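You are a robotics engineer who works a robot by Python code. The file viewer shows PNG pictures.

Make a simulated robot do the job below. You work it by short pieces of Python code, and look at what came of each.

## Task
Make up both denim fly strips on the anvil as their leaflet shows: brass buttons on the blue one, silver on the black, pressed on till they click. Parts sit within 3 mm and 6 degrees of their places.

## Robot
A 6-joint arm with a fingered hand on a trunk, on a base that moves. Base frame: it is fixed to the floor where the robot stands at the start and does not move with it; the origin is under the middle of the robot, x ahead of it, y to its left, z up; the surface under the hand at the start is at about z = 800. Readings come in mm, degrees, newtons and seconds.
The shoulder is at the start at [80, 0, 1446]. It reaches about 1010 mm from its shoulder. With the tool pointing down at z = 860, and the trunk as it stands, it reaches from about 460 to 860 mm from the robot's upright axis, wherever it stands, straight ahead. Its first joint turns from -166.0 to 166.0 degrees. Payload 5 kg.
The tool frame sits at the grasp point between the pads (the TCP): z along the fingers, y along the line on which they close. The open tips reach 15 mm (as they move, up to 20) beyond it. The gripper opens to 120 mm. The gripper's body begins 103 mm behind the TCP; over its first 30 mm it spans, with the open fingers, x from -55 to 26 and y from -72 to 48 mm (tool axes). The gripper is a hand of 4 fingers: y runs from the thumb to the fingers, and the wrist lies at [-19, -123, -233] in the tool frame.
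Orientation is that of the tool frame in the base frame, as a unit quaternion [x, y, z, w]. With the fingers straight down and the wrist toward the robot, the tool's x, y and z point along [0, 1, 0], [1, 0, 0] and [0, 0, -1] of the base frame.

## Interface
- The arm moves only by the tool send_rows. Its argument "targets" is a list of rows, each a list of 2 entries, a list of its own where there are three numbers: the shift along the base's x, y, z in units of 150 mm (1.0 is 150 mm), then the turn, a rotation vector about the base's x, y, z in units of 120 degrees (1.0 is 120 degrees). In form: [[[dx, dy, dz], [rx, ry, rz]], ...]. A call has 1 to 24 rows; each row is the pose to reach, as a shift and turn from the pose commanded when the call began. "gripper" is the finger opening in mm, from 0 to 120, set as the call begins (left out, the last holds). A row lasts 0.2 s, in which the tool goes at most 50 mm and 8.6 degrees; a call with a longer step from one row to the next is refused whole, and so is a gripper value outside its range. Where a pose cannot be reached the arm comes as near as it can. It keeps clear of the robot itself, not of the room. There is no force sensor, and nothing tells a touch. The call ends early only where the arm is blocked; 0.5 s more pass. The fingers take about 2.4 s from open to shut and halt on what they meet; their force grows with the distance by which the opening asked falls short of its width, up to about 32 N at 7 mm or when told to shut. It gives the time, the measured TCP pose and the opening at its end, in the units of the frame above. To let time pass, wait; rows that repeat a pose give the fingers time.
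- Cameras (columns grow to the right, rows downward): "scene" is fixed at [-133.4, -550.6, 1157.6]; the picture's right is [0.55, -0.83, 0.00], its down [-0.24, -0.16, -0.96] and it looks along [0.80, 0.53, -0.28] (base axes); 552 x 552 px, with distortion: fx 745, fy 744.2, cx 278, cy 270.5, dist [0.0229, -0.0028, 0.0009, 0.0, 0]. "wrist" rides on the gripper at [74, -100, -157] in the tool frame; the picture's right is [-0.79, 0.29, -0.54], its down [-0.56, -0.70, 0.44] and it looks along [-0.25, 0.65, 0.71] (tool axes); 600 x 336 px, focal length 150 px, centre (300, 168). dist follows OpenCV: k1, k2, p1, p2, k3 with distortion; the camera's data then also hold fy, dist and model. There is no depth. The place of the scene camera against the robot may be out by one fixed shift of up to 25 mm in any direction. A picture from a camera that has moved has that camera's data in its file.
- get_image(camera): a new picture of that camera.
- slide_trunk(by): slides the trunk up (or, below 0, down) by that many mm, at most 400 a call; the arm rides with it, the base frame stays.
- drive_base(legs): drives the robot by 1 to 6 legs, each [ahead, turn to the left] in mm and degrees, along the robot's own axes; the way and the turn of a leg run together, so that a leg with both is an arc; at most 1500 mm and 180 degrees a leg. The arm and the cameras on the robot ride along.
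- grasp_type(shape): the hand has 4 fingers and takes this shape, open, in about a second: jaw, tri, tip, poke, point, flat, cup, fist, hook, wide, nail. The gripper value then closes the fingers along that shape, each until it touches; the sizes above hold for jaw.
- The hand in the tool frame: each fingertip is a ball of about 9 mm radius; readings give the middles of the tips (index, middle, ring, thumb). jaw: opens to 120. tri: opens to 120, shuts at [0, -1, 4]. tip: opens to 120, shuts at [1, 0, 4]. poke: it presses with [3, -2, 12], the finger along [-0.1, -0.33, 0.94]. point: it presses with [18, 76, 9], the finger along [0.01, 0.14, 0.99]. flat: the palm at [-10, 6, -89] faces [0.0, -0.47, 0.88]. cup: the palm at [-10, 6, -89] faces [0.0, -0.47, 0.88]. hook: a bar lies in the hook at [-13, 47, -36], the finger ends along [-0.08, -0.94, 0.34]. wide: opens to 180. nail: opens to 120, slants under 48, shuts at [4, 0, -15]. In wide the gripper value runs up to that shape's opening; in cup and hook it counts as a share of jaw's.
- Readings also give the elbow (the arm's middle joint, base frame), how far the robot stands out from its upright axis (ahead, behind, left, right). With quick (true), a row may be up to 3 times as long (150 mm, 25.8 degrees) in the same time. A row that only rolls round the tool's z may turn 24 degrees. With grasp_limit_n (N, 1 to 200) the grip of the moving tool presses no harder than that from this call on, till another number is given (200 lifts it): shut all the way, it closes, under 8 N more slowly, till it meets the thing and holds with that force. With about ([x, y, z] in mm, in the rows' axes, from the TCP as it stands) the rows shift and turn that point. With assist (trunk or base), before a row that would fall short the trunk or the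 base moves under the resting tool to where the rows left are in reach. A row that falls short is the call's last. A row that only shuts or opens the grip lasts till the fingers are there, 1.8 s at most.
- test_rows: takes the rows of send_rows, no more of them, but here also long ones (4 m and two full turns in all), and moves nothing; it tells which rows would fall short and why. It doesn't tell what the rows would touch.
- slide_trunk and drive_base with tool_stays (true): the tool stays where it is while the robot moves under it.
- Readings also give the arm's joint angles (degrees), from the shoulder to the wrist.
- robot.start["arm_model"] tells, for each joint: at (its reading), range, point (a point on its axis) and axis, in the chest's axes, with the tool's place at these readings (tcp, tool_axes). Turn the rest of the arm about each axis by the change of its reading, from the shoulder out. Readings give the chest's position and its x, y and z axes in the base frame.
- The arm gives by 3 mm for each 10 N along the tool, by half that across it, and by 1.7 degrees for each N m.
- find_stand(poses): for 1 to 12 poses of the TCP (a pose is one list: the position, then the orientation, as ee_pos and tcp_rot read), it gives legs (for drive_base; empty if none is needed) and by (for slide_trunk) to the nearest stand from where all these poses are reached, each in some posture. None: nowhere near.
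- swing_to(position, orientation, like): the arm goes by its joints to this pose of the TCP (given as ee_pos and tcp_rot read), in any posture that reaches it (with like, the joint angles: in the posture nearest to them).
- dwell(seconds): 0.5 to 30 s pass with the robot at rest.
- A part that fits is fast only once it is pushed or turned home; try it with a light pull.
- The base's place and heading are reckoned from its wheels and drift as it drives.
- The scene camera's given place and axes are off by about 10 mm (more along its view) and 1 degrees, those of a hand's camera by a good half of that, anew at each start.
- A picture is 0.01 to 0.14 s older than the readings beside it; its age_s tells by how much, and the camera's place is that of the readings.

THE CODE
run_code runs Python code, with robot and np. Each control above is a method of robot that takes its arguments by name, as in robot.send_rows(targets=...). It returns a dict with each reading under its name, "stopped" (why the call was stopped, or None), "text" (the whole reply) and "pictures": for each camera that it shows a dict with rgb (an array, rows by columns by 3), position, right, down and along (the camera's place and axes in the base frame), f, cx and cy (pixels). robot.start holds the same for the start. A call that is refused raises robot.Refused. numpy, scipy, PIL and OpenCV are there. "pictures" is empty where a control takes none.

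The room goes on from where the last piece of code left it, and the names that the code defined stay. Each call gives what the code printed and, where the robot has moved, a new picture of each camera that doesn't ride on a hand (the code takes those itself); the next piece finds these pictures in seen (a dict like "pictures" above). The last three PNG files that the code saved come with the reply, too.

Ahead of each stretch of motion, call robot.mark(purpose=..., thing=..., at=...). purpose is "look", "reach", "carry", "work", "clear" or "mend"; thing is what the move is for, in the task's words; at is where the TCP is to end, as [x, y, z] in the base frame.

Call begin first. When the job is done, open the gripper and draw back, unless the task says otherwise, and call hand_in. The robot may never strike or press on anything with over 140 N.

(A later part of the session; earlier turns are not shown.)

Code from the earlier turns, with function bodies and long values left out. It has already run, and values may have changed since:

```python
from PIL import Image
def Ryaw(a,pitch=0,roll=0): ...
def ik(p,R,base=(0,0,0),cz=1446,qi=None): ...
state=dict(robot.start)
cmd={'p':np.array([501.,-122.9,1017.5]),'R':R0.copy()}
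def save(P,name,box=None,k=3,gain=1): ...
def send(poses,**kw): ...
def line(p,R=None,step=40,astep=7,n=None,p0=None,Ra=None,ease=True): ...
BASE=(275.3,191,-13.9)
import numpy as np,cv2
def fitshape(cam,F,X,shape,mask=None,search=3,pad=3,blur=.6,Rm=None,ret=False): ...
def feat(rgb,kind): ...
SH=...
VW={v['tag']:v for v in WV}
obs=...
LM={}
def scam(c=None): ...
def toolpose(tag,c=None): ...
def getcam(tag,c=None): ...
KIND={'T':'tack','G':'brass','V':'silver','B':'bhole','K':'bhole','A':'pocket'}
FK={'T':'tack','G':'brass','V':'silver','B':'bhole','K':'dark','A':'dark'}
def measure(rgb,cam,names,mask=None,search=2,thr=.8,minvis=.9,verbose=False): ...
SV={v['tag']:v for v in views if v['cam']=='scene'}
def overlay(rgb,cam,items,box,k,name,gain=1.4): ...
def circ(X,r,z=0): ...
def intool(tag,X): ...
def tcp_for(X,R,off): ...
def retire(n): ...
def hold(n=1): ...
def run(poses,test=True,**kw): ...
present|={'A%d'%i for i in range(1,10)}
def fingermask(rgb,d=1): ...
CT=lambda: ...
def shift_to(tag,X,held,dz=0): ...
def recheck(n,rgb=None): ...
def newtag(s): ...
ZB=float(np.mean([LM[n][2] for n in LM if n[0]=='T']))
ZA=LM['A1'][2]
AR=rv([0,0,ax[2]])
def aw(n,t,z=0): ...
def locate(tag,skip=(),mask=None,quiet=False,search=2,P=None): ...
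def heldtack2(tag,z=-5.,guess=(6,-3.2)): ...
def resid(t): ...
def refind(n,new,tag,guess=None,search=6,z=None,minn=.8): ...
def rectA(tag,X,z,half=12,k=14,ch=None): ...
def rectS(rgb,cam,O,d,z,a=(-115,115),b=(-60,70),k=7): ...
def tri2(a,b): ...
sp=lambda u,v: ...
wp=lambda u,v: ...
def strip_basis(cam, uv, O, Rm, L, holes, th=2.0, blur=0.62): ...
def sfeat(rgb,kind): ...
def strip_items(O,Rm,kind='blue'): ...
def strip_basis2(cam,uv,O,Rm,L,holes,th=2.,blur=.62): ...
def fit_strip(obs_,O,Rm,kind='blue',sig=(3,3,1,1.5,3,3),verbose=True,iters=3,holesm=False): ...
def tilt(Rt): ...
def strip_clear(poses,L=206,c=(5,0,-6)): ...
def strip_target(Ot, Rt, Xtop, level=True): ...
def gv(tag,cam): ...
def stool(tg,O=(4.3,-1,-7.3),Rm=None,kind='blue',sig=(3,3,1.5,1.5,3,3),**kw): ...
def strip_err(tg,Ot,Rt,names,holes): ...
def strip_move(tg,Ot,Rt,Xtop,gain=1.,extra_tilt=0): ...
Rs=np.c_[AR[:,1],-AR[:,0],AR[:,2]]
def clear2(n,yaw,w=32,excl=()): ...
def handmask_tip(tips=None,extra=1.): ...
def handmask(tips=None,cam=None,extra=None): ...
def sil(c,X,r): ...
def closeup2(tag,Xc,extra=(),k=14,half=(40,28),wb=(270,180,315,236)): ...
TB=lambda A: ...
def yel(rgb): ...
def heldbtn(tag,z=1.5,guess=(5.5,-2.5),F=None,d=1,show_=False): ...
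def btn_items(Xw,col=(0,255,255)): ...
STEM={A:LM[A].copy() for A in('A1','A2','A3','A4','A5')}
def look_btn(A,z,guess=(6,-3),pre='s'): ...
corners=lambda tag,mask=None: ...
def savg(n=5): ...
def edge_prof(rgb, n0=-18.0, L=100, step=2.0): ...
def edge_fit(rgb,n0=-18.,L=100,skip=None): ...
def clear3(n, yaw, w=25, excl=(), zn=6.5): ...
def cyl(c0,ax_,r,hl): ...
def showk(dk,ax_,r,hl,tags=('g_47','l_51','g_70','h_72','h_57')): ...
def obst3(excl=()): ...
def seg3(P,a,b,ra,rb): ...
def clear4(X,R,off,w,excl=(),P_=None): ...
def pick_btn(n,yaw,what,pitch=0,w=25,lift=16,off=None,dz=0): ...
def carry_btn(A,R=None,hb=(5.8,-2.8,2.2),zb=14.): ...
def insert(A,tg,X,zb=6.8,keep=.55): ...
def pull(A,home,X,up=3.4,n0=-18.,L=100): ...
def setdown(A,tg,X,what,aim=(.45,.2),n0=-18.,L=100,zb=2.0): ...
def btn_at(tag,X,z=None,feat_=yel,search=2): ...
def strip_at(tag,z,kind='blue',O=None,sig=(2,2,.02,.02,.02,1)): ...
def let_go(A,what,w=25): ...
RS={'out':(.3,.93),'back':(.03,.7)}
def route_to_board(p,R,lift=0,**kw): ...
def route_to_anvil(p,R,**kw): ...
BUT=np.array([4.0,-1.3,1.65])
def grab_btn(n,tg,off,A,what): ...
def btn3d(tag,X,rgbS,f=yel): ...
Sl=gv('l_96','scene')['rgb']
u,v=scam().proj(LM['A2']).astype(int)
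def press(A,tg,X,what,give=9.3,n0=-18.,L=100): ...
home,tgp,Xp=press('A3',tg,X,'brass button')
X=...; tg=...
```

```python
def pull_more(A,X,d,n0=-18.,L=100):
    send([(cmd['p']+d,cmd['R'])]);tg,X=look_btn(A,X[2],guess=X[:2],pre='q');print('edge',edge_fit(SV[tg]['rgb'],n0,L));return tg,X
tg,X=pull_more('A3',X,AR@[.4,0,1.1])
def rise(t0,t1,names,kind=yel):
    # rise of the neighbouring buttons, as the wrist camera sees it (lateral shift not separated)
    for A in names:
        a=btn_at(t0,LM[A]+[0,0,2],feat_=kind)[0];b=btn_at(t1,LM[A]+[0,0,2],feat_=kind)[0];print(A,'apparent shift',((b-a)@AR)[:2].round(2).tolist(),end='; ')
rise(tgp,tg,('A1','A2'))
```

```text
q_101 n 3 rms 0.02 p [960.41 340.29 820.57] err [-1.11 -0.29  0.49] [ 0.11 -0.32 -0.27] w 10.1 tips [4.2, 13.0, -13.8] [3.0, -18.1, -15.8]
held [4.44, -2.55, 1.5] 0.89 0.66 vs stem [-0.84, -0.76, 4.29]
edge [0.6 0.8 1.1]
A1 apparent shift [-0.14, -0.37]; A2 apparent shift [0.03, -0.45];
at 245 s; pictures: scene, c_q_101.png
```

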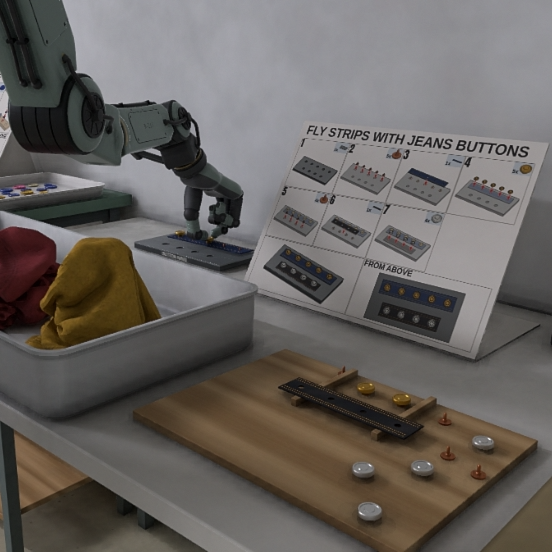

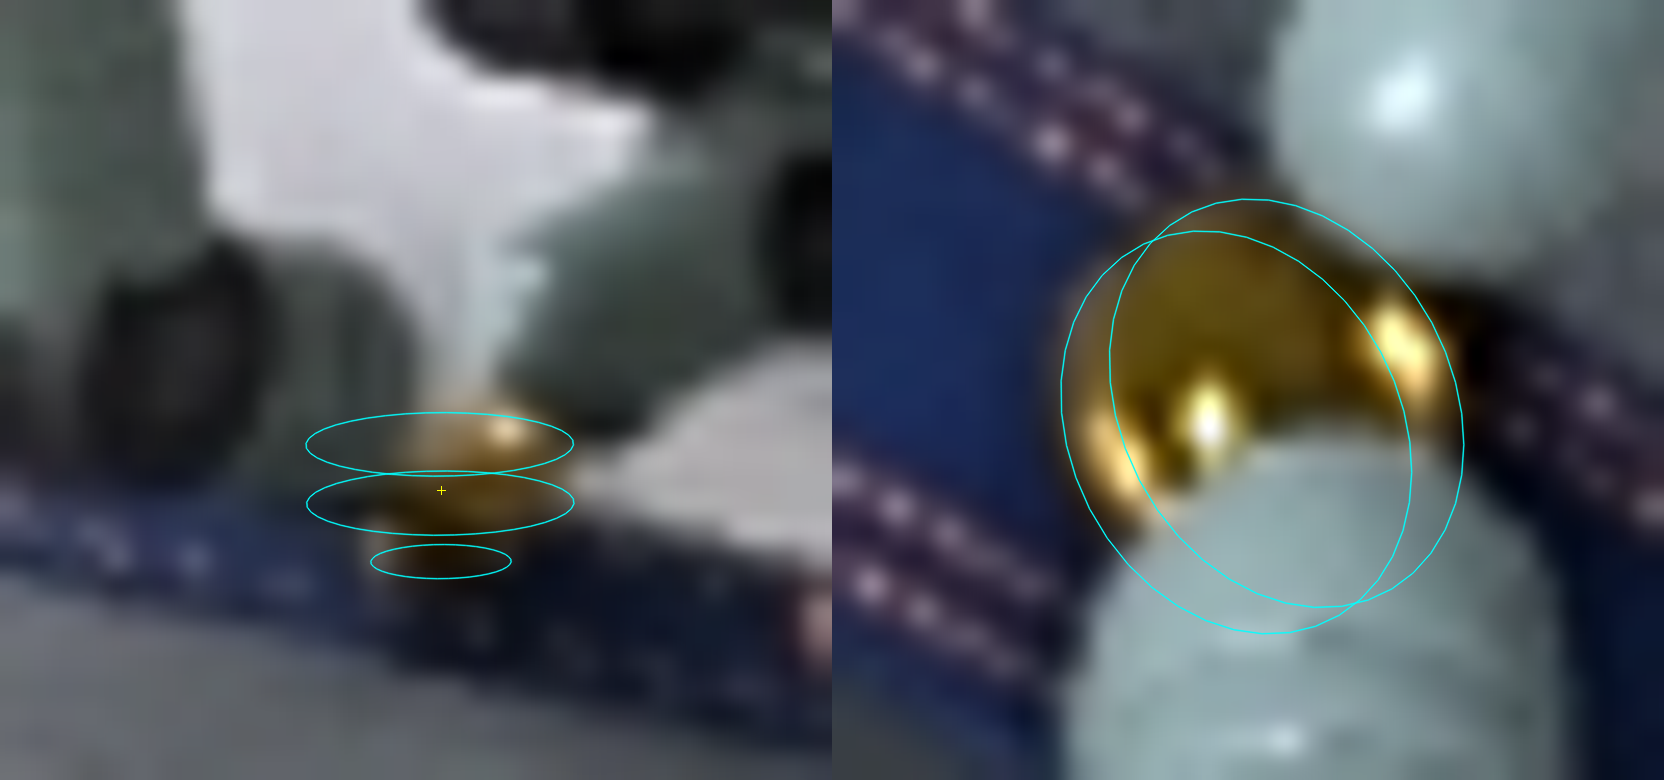

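```python
def setdown(A,tg,X,tgp,Xp,what,n0=-18.,L=100):
    p,R=toolpose(tgp);Y=p+R@Xp;Y[2]=ZA+2.
    d=shift_to(tg,Y,X)*[.85,.85,1]+.35*(VW[tg]['err']-[0,.4,1.])
    robot.mark(purpose='carry',thing=what,at=(cmd['p']+d).tolist())
    send([(cmd['p']+d*[1,1,.3],cmd['R']),(cmd['p']+d,cmd['R'])]);tg,X=look_btn(A,X[2],guess=X[:2],pre='d');print('edge',edge_fit(SV[tg]['rgb'],n0,L));return tg,X
tg,X=setdown('A3',tg,X,tgp,Xp,'brass button');rise(tgp,tg,('A1','A2'))
```

```text
d_102 n 4 rms 0.05 p [961.61 341.11 819.01] err [-0.82  0.14  1.39] [ 0.16 -0.23 -0.21] w 10.5 tips [4.2, 13.0, -13.8] [3.0, -18.1, -15.8]
held [4.46, -2.62, 1.5] 0.9 0.65 vs stem [0.16, 0.23, 2.73]
edge [0.  0.5 0.9]
A1 apparent shift [0.12, 0.04]; A2 apparent shift [0.21, 0.09];
at 246 s; pictures: scene, c_d_102.png
```

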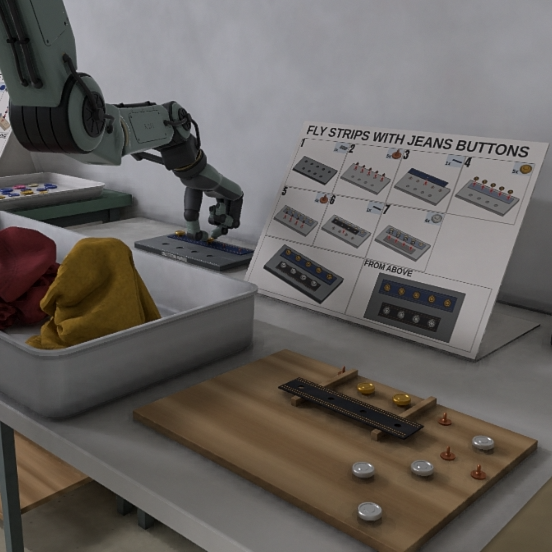

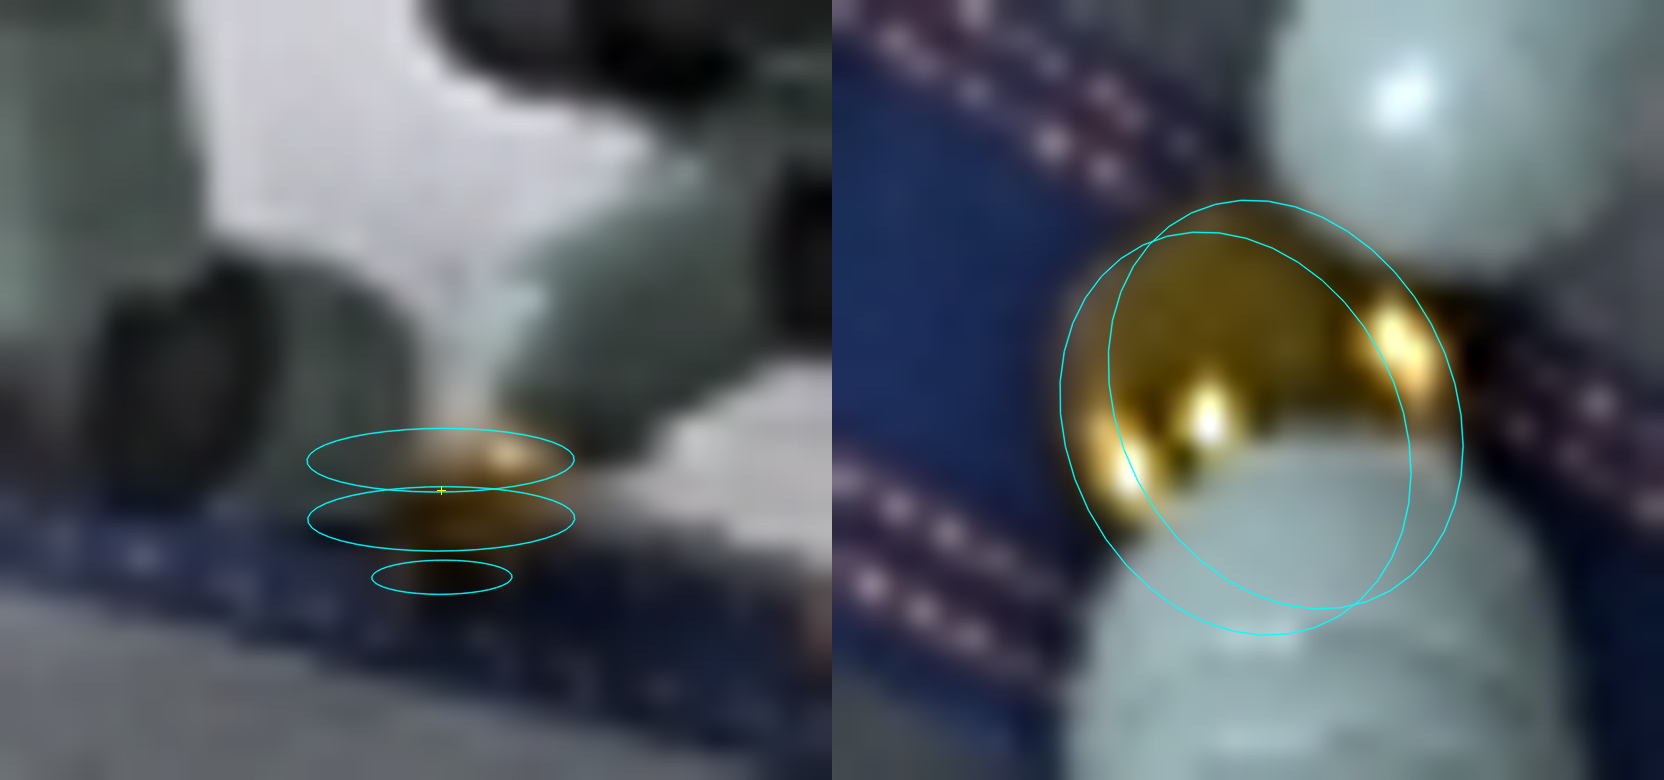

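```python
tg=let_go('A3','brass button');print(edge_fit(SV[tg]['rgb']));rise(tgp,tg,('A1','A2'))
u,v=scam().proj(LM['A3']).astype(int)
ims=[overlay(SV[t]['rgb'],scam(),strip_items(aw(0,0,2),Rs)[:1]+[(LM[A]+[0,0,9.5],(255,255,0)) for A in('A4','A5')],(u-50,v-24,u+50,v+16),16,None,1.8) for t in('p_88',tg)]
Image.fromarray(np.vstack(ims)).save('a.png')
P_=obst3({'G4'})
for pt in(3,4,5): print(pt,[(y,*clear4(LM['G4'],Ryaw(y,pt),BUT+[0,0,-7]-Ryaw(y,pt).T@[0,0,7],22,P_=P_)) for y in(-60,-45,-8,10,20,30)])
```

```text
[0.1 0.1 0.2]
A1 apparent shift [-0.11, -0.01]; A2 apparent shift [0.12, 0.14]; 3 [(-60, 3.5, 'thumb', 'black'), (-45, 1.7, 'thumb', 'black'), (-8, 0.6, 'thumb', 'black'), (10, 1.2, 'thumb', 'black'), (20, 2.0, 'thumb', 'black'), (30, 3.0, 'imid', 'railL')]
4 [(-60, 4.4, 'thumb', 'black'), (-45, 2.4, 'thumb', 'black'), (-8, 1.2, 'thumb', 'black'), (10, 1.9, 'thumb', 'black'), (20, 2.8, 'thumb', 'black'), (30, 2.4, 'imid', 'railL')]
5 [(-60, 5.2, 'thumb', 'black'), (-45, 3.2, 'thumb', 'black'), (-8, 1.8, 'thumb', 'black'), (10, 2.6, 'thumb', 'black'), (20, 3.5, 'thumb', 'black'), (30, 1.9, 'imid', 'railL')]
at 247 s; pictures: scene, a.png
```

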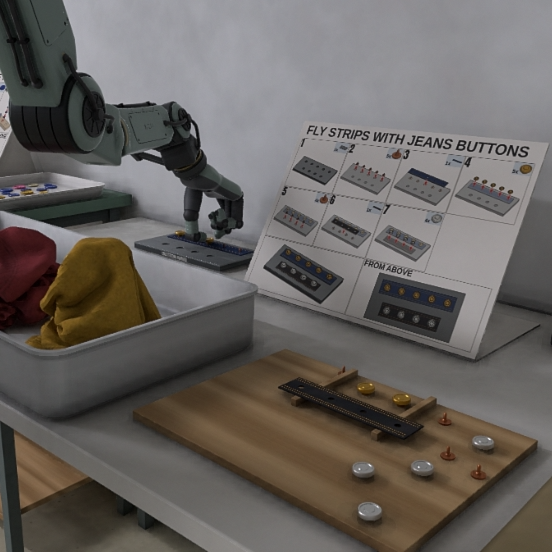

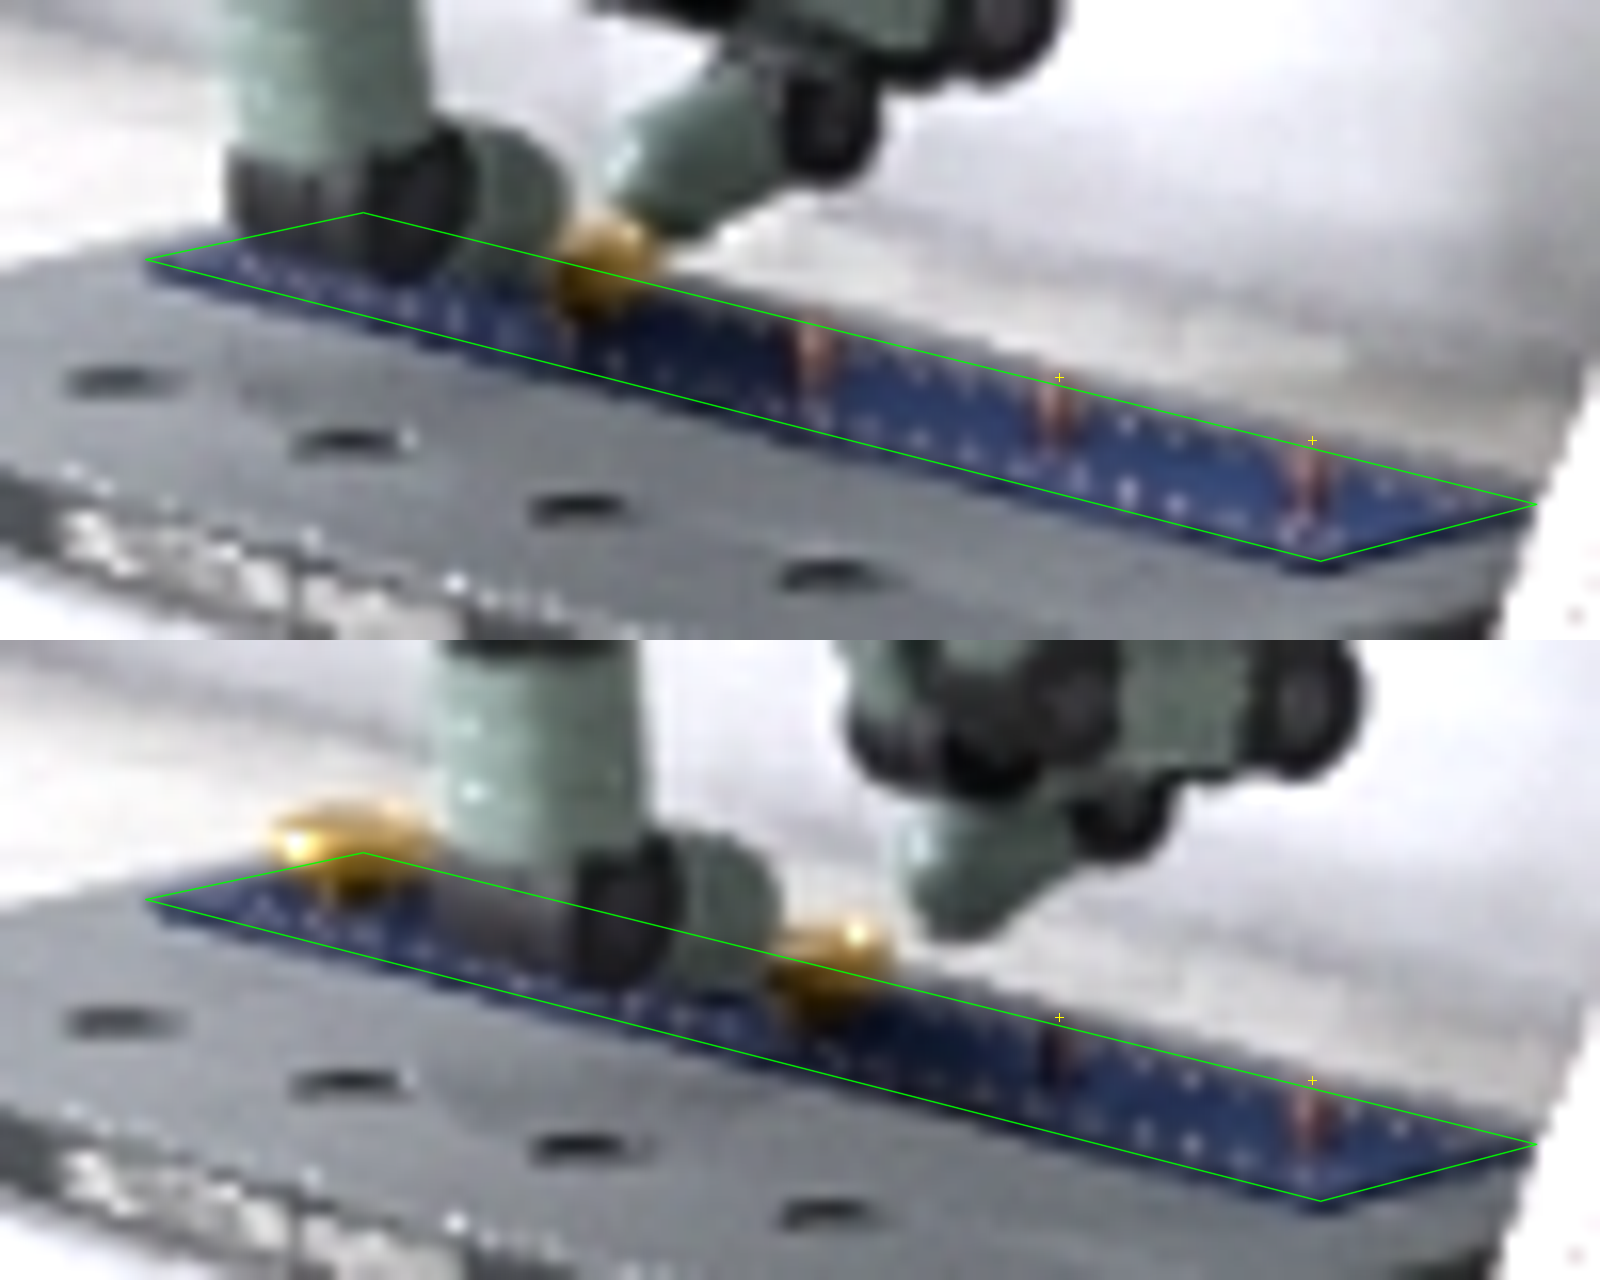

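```python
RS['out']=(.3,.93);RS['back']=(.03,.7)
def heldbtn(tag,z=1.5,guess=(4.5,-2.5),F=None,d=1):
    rgb=VW[tag]['rgb'].astype(float);m=fingermask(rgb,d);F=yel(rgb) if F is None else F
    r=fitshape(CT(),F,np.array([*guess,z]),SH['btn'],m,search=3,Rm=VW[tag]['cmd'][1].T,blur=.8);X=CT().onz(r[0],z)
    return X,round(float(r[1]),2),round(float(r[2]),2)
tg,off=pick_btn('G4',18,'brass button',pitch=3.5,w=22,off=BUT+[0,0,.2]);print(off)
_=closeup2(tg,LM['G4'],[(circ(LM['G4']+[0,0,9],10),(0,255,255))],k=9,half=(60,45),wb=(260,160,340,0))
```

```text
G4 scene offset px [-0.09, 0.11]
20 rows
G4h_104 n 2 rms 0.05 p [ 556.96 -210.73  823.85] err [ 0.62 -2.02 -0.8 ] [-0.08 -0.31  0.03] w 22.1 tips [4.0, 20.1, -13.6] [3.7, -20.4, -17.2]
G4 in tool [ 6.2 -0.2 14. ] ['V3', 'T9']
seen at [-0.2 -0.7  0. ] [0.9 0.6]
[ 4.  -0.9  1.8]
at 252 s; pictures: scene, c_G4h_104.png
```

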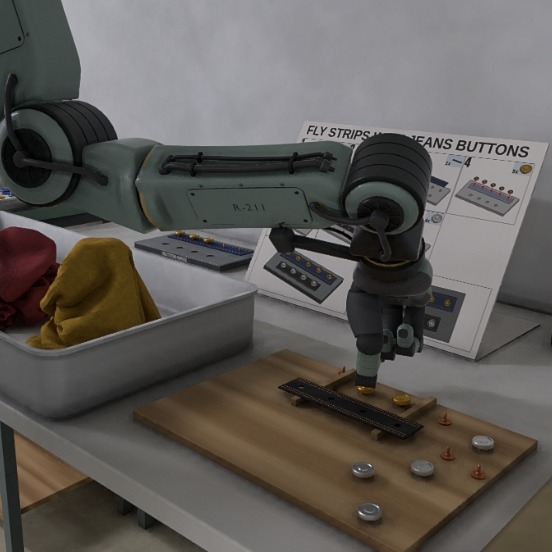

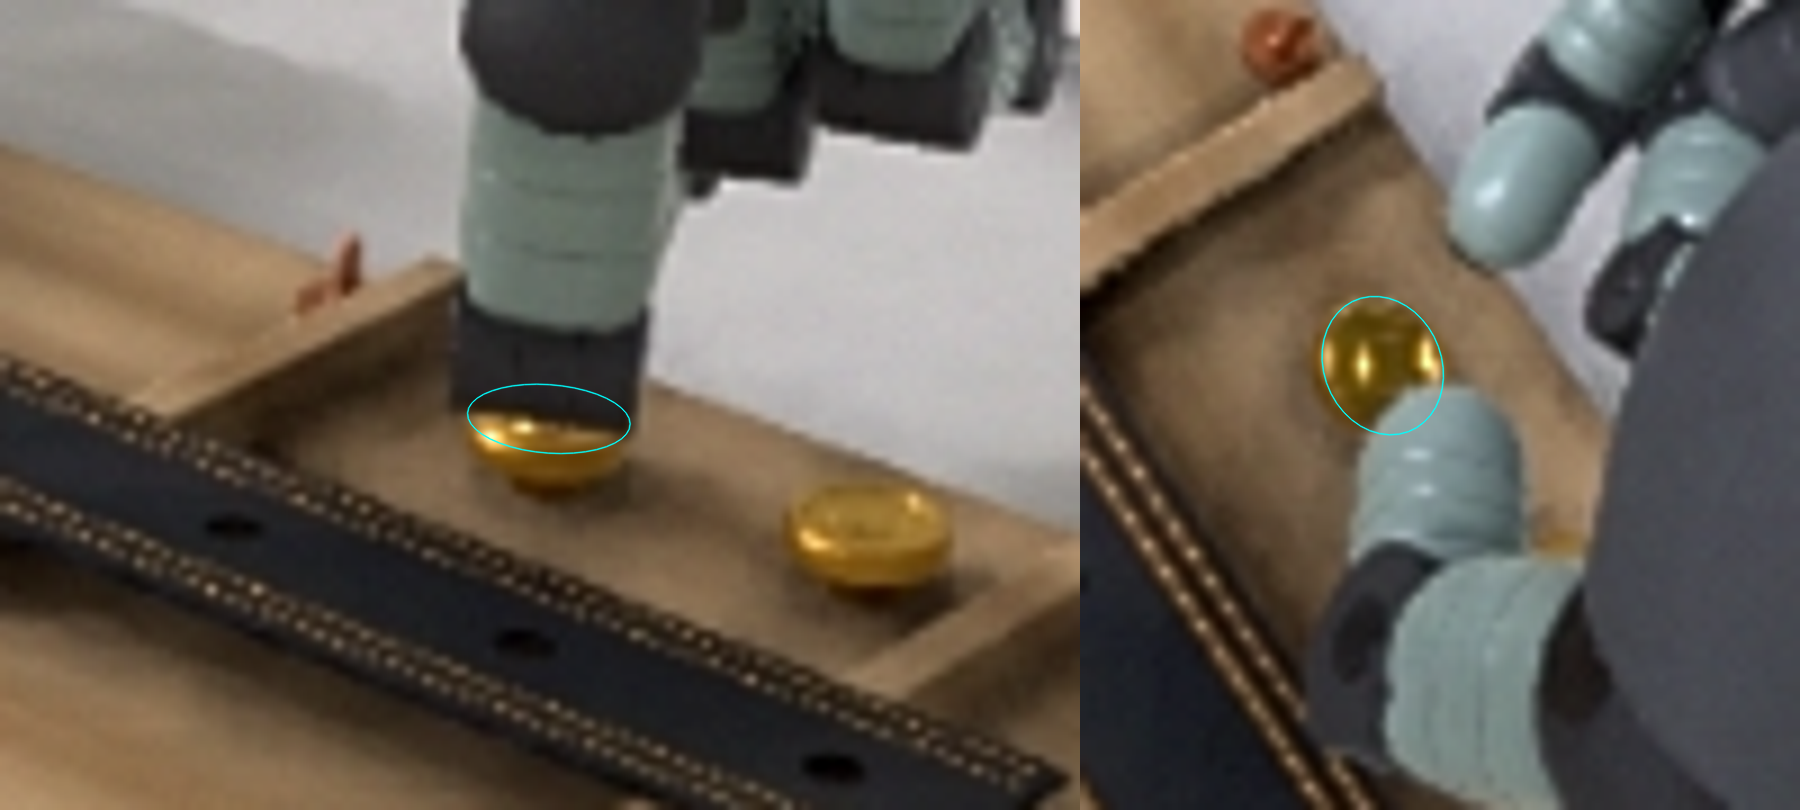

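```python
HB,tg=grab_btn('G4',tg,off,'A4','brass button');print(list(obs[tg]));recheck('K1');recheck('K4')
```

```text
s_105 n 2 rms 0.05 p [ 555.91 -208.19  812.41] err [-0.47 -0.24  0.49] [-0.04 -0.32 -0.01] w 22.1 tips [4.0, 20.1, -13.6] [3.7, -20.4, -17.2]
   off by [-0.62, 0.29, 0.73]
g_106 n 2 rms 0.06 p [ 555.84 -208.18  812.5 ] err [-0.54 -0.23  0.58] [-0.05 -0.32 -0.02] w 0.1 tips [6.2, 4.8, -14.1] [2.6, -10.6, -17.3]
button in tool [3.35, -0.52, 2.66]
Traceback (most recent call last):
  File "code146", line 1, in <module>
    HB,tg=grab_btn('G4',tg,off,'A4','brass button');print(list(obs[tg]));recheck('K1');recheck('K4')
          ~~~~~~~~^^^^^^^^^^^^^^^^^^^^^^^^^^^^^^^^^
  File "code136", line 7, in grab_btn
    assert 8<state['width']<14.5
           ^^^^^^^^^^^^^^^^^^^^^
AssertionError
at 255 s; pictures: scene, c_g_106.png
```

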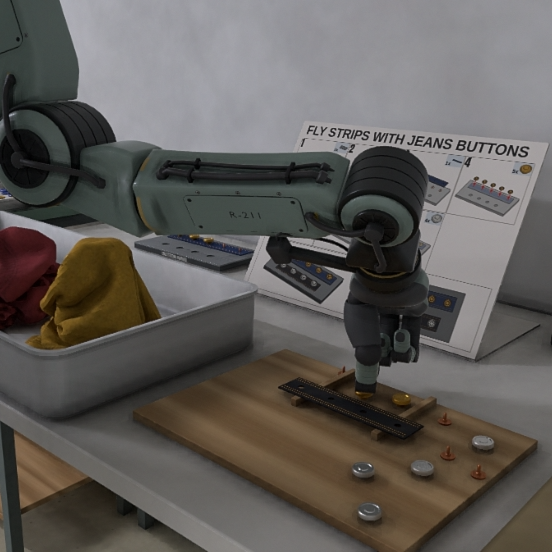

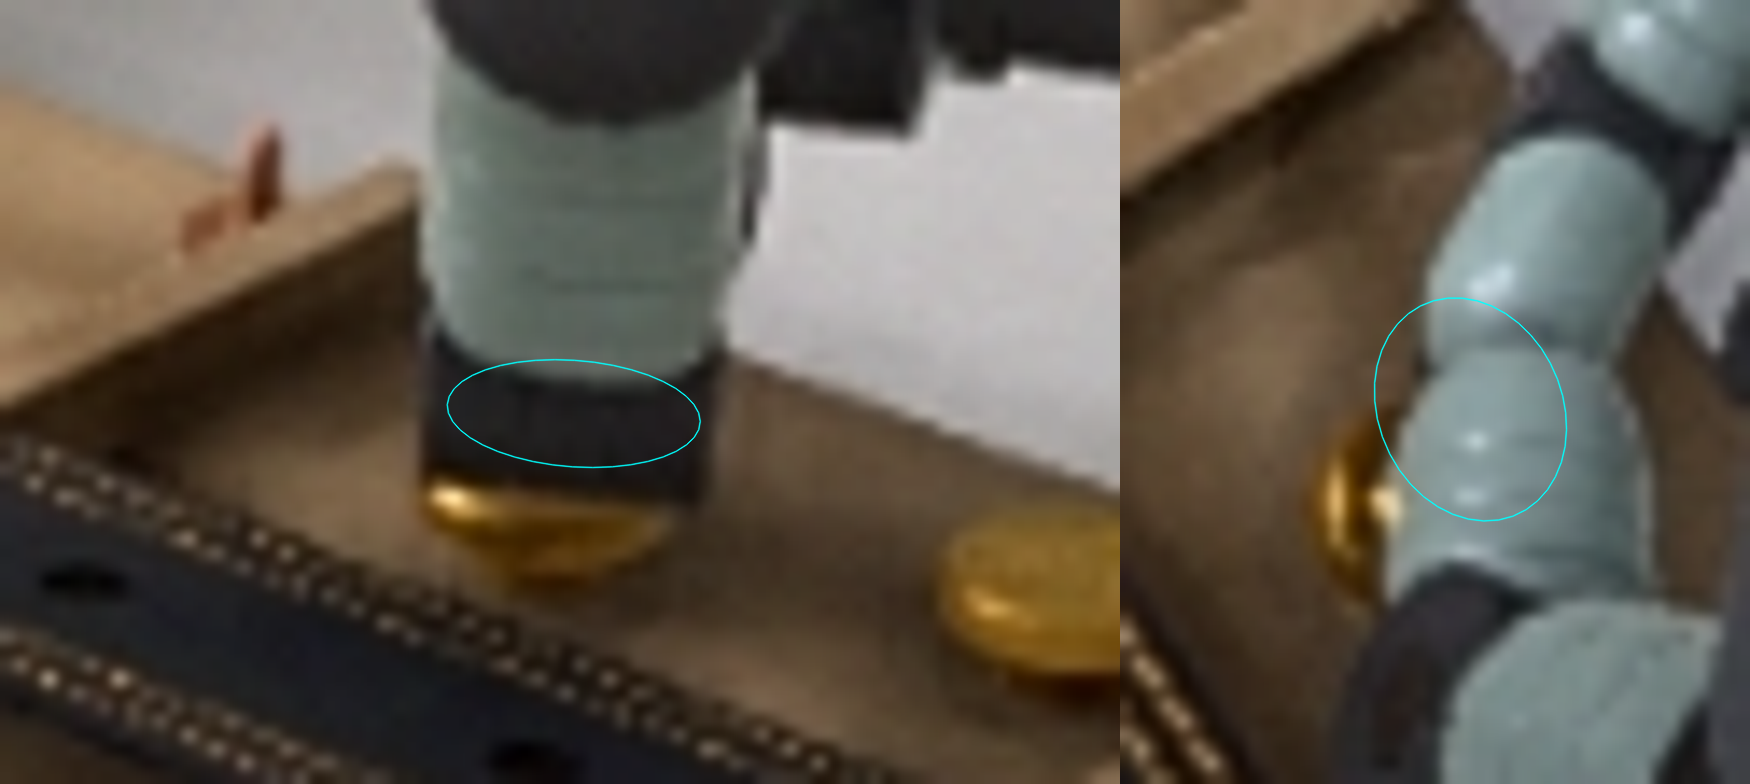

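```python
robot.mark(purpose='mend',thing='brass button',at=(cmd['p']+[-8,0,0]).tolist())
c=cmd['p'].copy();send([(c+[0,0,6],cmd['R']),(c+[0,0,13],cmd['R'])])
retire('G4');tg=newtag('m');locate(tg);Sx=savg(3)
g=np.array([545.5,-208.5,ZB]);r=fitshape(scam(),feat(Sx,FK['G']),g,SH['brass'],None,search=5);Xs_=scam().onz(r[0]-[0,.1],ZB);print('scene',Xs_,r[1:])
rgb=VW[tg]['rgb'];r=fitshape(getcam(tg),feat(rgb,FK['G']),Xs_,SH['brass'],fingermask(rgb),search=3);print('wrist',getcam(tg).onz(r[0],ZB),r[1:])
_=closeup2(tg,Xs_,[(circ(Xs_+[0,0,9],10),(0,255,255))],k=12,half=(45,34),wb=(265,175,325,0))
for k in('K1','K2','K3','K4'): recheck(k)
```

```text
m_107 n 2 rms 0.04 p [ 555.76 -208.47  824.99] err [-0.62 -0.52  0.07] [-0.13 -0.25  0.07] w 0.1 tips [6.2, 4.8, -14.1] [2.6, -10.6, -17.3]
scene [ 543.6 -208.1  810. ] (np.float64(0.9243417332555176), np.float64(1.0000025425455261))
wrist [ 542.6 -206.1  810. ] (np.float64(0.7650865658600277), np.float64(0.9311353845169588))
!! K1 not seen in its place
K2 scene offset px [0.03, -0.35]
K3 scene offset px [0.45, -0.02]
K4 scene offset px [0.25, -0.1]
at 255 s; pictures: scene, c_m_107.png
```

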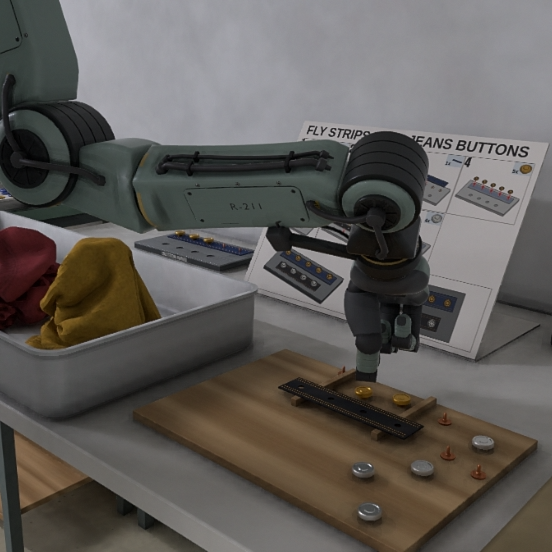

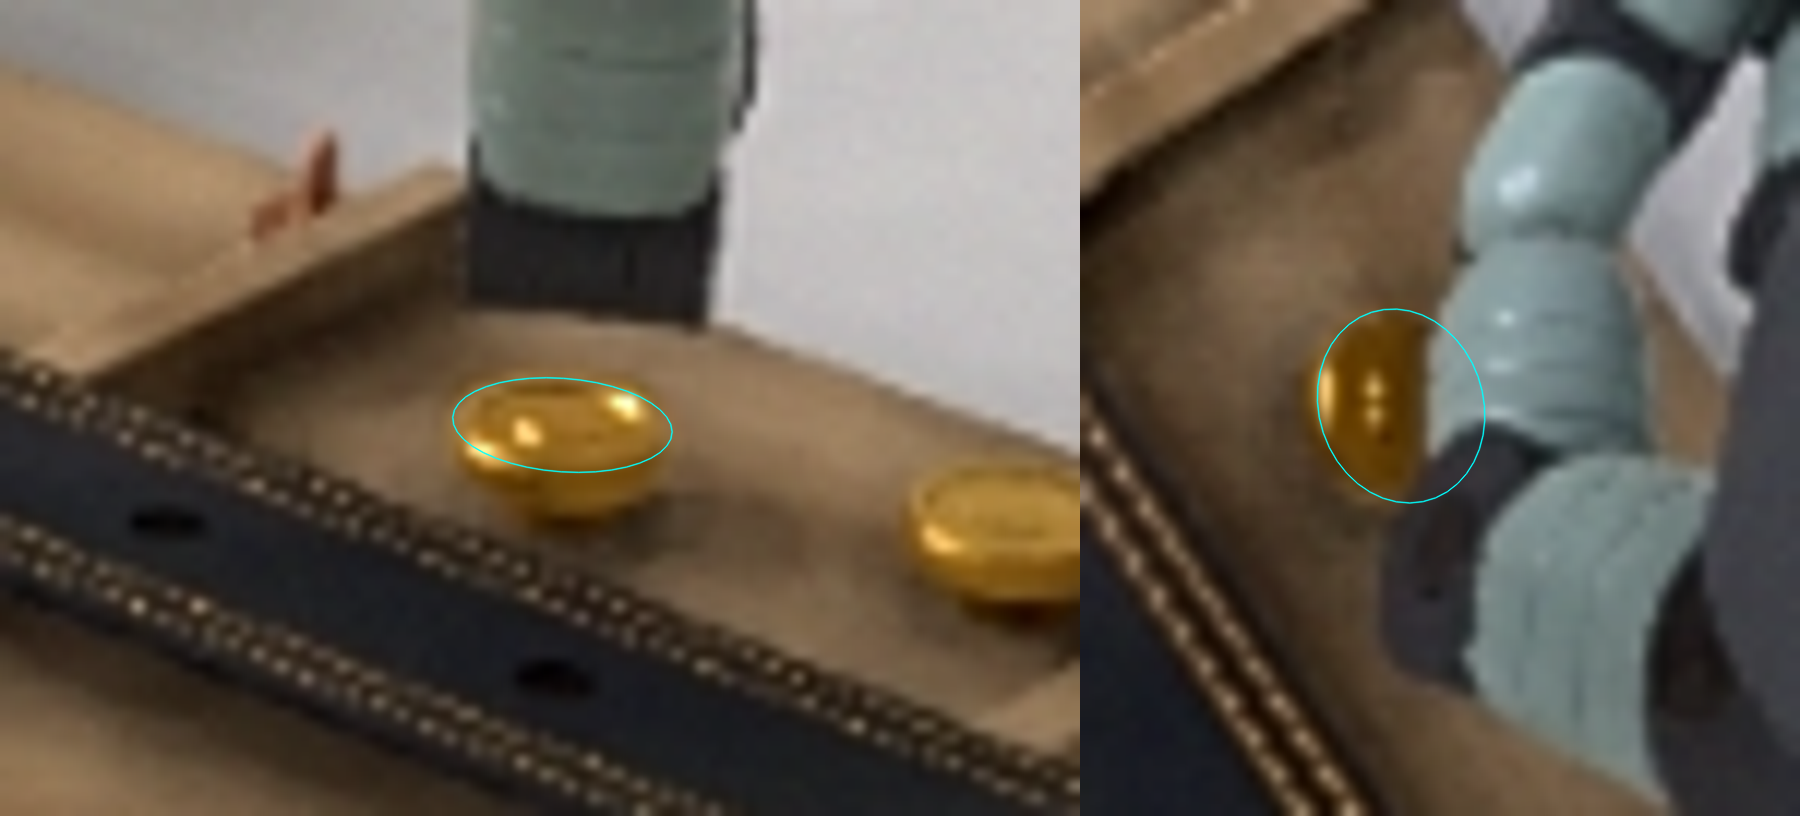

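```python
LM['G8']=np.array([543.5,-207.9,ZB]);present.add('G8')
def boff(R,pt,zt=6.8):
    o=np.array([4.,-1.3,zt-5-10*np.sin(np.radians(pt))]);return o+[0,0,-7]-R.T@[0,0,7]
for n,ex in(('G8',()),('G5',('G8',))):
    P_=obst3({n,*ex})
    for pt in(0,2,4):
        print(n,pt,[(y,*clear4(LM[n],Ryaw(y,pt),boff(Ryaw(y,pt),pt),20,P_=P_)) for y in(-80,-70,-60,-45,-30,0,20,35,45,55,65)])
for y in(-70,45,55,65):
    R=Ryaw(y,1);t=tcp_for(LM['G8'],R,BUT);print(y,ik(t,R,BASE,1468,state['joint angles'])[:2],ik(t+[0,0,22],R,BASE,1468,state['joint angles'])[1])
```

```text
G8 0 [(-80, 0.4, 'index', 'G5'), (-70, 0.4, 'thumb', 'black'), (-60, -0.8, 'thumb', 'black'), (-45, -1.9, 'thumb', 'black'), (-30, -2.4, 'thumb', 'black'), (0, -2.5, 'thumb', 'black'), (20, -1.8, 'thumb', 'black'), (35, -0.5, 'thumb', 'black'), (45, 1.1, 'thumb', 'black'), (55, 2.5, 'imid', 'railL'), (65, 1.9, 'index', 'railL')]
G8 2 [(-80, -1.1, 'index', 'G5'), (-70, -0.5, 'index', 'G5'), (-60, 0.1, 'thumb', 'black'), (-45, -1.2, 'thumb', 'black'), (-30, -1.8, 'thumb', 'black'), (0, -1.9, 'thumb', 'black'), (20, -1.0, 'thumb', 'black'), (35, 0.4, 'thumb', 'black'), (45, 2.1, 'imid', 'railL'), (55, 0.7, 'imid', 'railL'), (65, 0.2, 'index', 'railL')]
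G8 4 [(-80, -2.6, 'index', 'G5'), (-70, -2.1, 'index', 'G5'), (-60, 0.0, 'index', 'G5'), (-45, -0.4, 'thumb', 'black'), (-30, -1.1, 'thumb', 'black'), (0, -1.3, 'thumb', 'black'), (20, -0.3, 'thumb', 'black'), (35, 1.4, 'thumb', 'black'), (45, 0.5, 'imid', 'railL'), (55, -1.0, 'imid', 'railL'), (65, -1.5, 'index', 'railL')]
G5 0 [(-80, -2.3, 'index', 'railR'), (-70, -2.0, 'index', 'railR'), (-60, -1.3, 'index', 'railR'), (-45, 0.3, 'index', 'railR'), (-30, -0.2, 'thumb', 'black'), (0, -0.3, 'thumb', 'black'), (20, 0.7, 'thumb', 'railR'), (35, -0.6, 'thumb', 'railR'), (45, -1.1, 'thumb', 'railR'), (55, -1.4, 'thumb', 'railR'), (65, -1.6, 'thumb', 'railR')]
G5 2 [(-80, -3.4, 'index', 'railR'), (-70, -3.1, 'index', 'railR'), (-60, -2.5, 'index', 'railR'), (-45, -1.0, 'index', 'railR'), (-30, 0.9, 'thumb', 'black'), (0, 0.8, 'thumb', 'black'), (20, 1.5, 'thumb', 'railR'), (35, 0.0, 'thumb', 'railR'), (45, -0.6, 'thumb', 'railR'), (55, -1.0, 'thumb', 'railR'), (65, -1.2, 'thumb', 'railR')]
G5 4 [(-80, -4.5, 'index', 'railR'), (-70, -4.2, 'index', 'railR'), (-60, -3.8, 'index', 'railR'), (-45, -2.4, 'index', 'railR'), (-30, 2.0, 'thumb', 'black'), (0, 1.9, 'thumb', 'black'), (20, 2.2, 'thumb', 'railR'), (35, 0.5, 'thumb', 'railR'), (45, -0.1, 'thumb', 'railR'), (55, -0.5, 'thumb', 'railR'), (65, -0.8, 'thumb', 'railR')]
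-70 (array([ 51.3, -10.5,   0. , 104.7,  -3.3, -58.3,   5.7]), np.float64(2.677147851809531e-12)) 1.5025925890948618e-12
45 (array([  61.6,   17. ,    0. ,   72.3,   31.9, -106.7, -115.9]), np.float64(2.1336150587811686e-13)) 1.793010772866912e-13
55 (array([  59.9,   19.3,    0. ,   68.7,   29.2, -109.9, -124. ]), np.float64(3.5185920385666127e-13)) 1.017657551406548e-11
65 (array([  58. ,   21.4,    0. ,   65.6,   25.8, -112.7, -132.3]), np.float64(4.318306512320789e-13)) 5.912045409917563
at 255 s; pictures: none, as the robot has not moved
```

```python
R=Ryaw(52);off=np.array([4.,-1.3,1.4]);t=tcp_for(LM['G8'],R,off)
robot.mark(purpose='mend',thing='brass button',at=t.tolist())
run(line(t+[0,0,11],R,step=20,astep=10),gripper=21,grasp_limit_n=200)
tg=newtag('G8h');locate(tg);print(intool(tg,LM['G8']),list(obs[tg]))
c=getcam(tg);r=fitshape(c,feat(VW[tg]['rgb'],FK['G']),LM['G8'],SH['brass'],handmask(),search=2);print('seen at',(R.T@(c.onz(r[0],ZB)-LM['G8'])).round(1),np.round(r[1:],2))
_=closeup2(tg,LM['G8'],[(circ(LM['G8']+[0,0,9],10),(0,255,255))],k=9,half=(60,45),wb=(260,160,340,0))
```

```text
Traceback (most recent call last):
  File "code149", line 3, in <module>
    run(line(t+[0,0,11],R,step=20,astep=10),gripper=21,grasp_limit_n=200)
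    ~~~^^^^^^^^^^^^^^^^^^^^^^^^^^^^^^^^^^^^^^^^^^^^^^^^^^^^^^^^^^^^^^^^^^
  File "code29", line 23, in run
    r=send(a,**kw);kw={}
  File "code11", line 7, in send
    r=upd(robot.send_rows(targets=rows_of(poses),**kw))
          ~~~~~~~~~~~~~~~^^^^^^^^^^^^^^^^^^^^^^^^^^^^^
Refused: row 3 steps farther than a row can; nothing moved
at 255 s; pictures: scene
```

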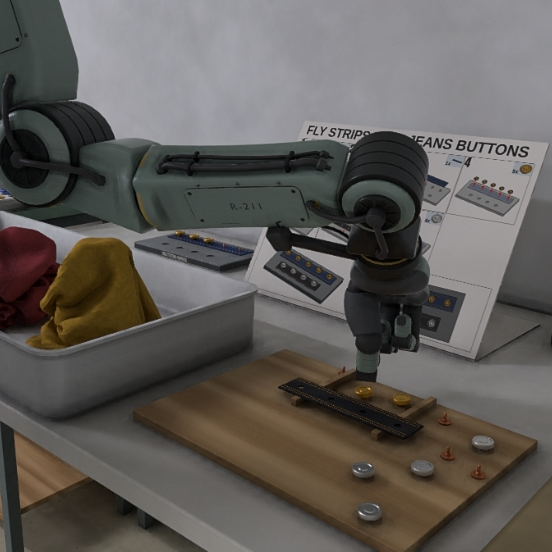

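```python
run(line(t+[0,0,11],R,step=20,astep=8),gripper=21,grasp_limit_n=200)
tg=newtag('G8h');locate(tg);print(intool(tg,LM['G8']),list(obs[tg]))
c=getcam(tg);r=fitshape(c,feat(VW[tg]['rgb'],FK['G']),LM['G8'],SH['brass'],handmask(),search=2);print('seen at',(R.T@(c.onz(r[0],ZB)-LM['G8'])).round(1),np.round(r[1:],2))
_=closeup2(tg,LM['G8'],[(circ(LM['G8']+[0,0,9],10),(0,255,255))],k=9,half=(60,45),wb=(260,160,340,0))
```

```text
G8h_108 n 1 rms 0.02 p [ 547.89 -210.11  823.72] err [ 0.44 -0.77  1.29] [ 0.04 -0.02 -0.16] w 21.5 tips [4.0, 19.9, -15.1] [3.2, -21.2, -15.8]
[ 4.8 -1.  13.7] ['T8']
seen at [-1.2 -0.4  0. ] [0.9 0.6]
at 257 s; pictures: scene, c_G8h_108.png
```

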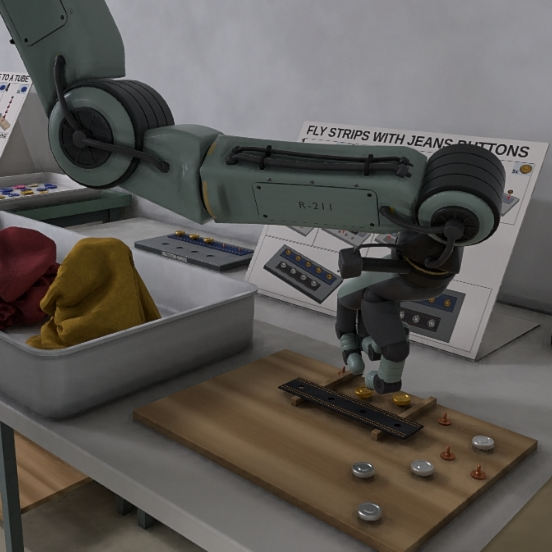

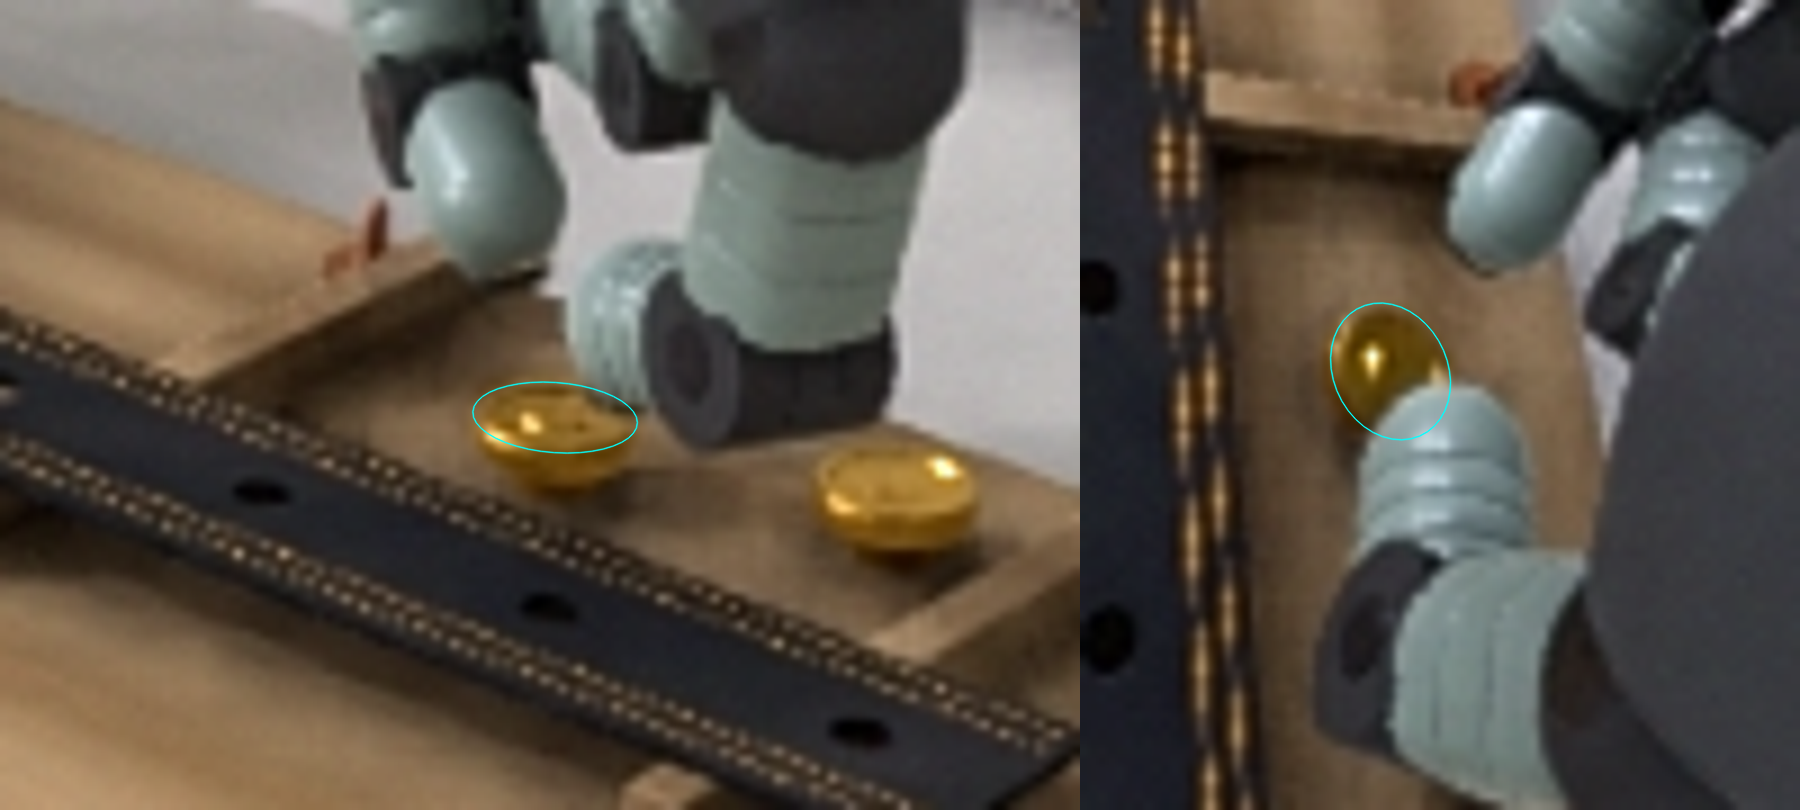

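```python
save(VW[tg],'b.png',box=(150,100,420,336),k=5,gain=1.6)
for t in('g_95','l_96','l_71',tg):
    m=handmask(VW[t]['st']['fingertips']);print(t);measure(VW[t]['rgb'],getcam(t),sorted(n for n in present if n[0]!='A')+['K1','K2','K3','K4'],m,verbose=True);print()
print(FK,KIND)
```

```text
g_95
G5 [0.02, -0.11] 0.92 1.0; G8 [-8.1, -7.25] 0.93 0.93; T7 [-0.26, 0.24] 0.99 0.37; T8 [-0.04, 0.0] 0.96 1.0; T9 [-0.08, 0.01] 0.93 1.0; V3 [0.04, -0.01] 0.88 1.0; V4 [1.73, -0.99] 0.41 0.0; K1 [-0.23, -0.28] 0.91 1.0; K2 [-0.31, -0.54] 0.94 1.0; K3 [0.2, -0.48] 0.88 1.0; K4 [-0.1, -0.27] 0.95 1.0; 
l_96
G5 [-0.15, -0.09] 0.93 1.0; G8 [-7.47, -6.6] 0.94 0.93; T7 [0.12, 0.16] 0.97 0.87; T8 [-0.0, -0.04] 0.96 1.0; T9 [-0.0, 0.05] 0.95 1.0; V1 [-2.39, 0.15] 0.99 0.14; V2 [2.49, 2.81] 0.98 0.0; V3 [0.09, 0.07] 0.96 1.0; K1 [-0.09, -0.07] 0.94 1.0; K2 [-0.19, -0.56] 0.93 1.0; K3 [0.36, -0.33] 0.95 1.0; K4 [0.02, -0.16] 0.97 1.0; 
l_71
G5 [0.08, 3.34] 0.79 0.0; T7 [-0.01, -0.08] 0.96 1.0; T8 [-0.22, -0.15] 0.96 1.0; V3 [0.12, 0.25] 0.95 1.0; K1 [-0.69, 0.01] 0.37 0.0; K4 [0.14, -0.03] 0.94 1.0; 
G8h_108
G8 [0.62, 0.65] 0.94 0.55; T8 [-0.01, 0.01] 0.95 1.0; T9 [-0.1, -0.03] 0.98 0.24; K1 [0.66, -2.04] 0.4 1.0; K2 [0.68, 0.29] 0.96 1.0; K3 [0.33, 0.64] 0.95 1.0; K4 [0.31, 0.31] 0.97 1.0; 
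{'T': 'tack', 'G': 'brass', 'V': 'silver', 'B': 'bhole', 'K': 'dark', 'A': 'dark'} {'T': 'tack', 'G': 'brass', 'V': 'silver', 'B': 'bhole', 'K': 'bhole', 'A': 'pocket'}
at 257 s; pictures: b.png
```

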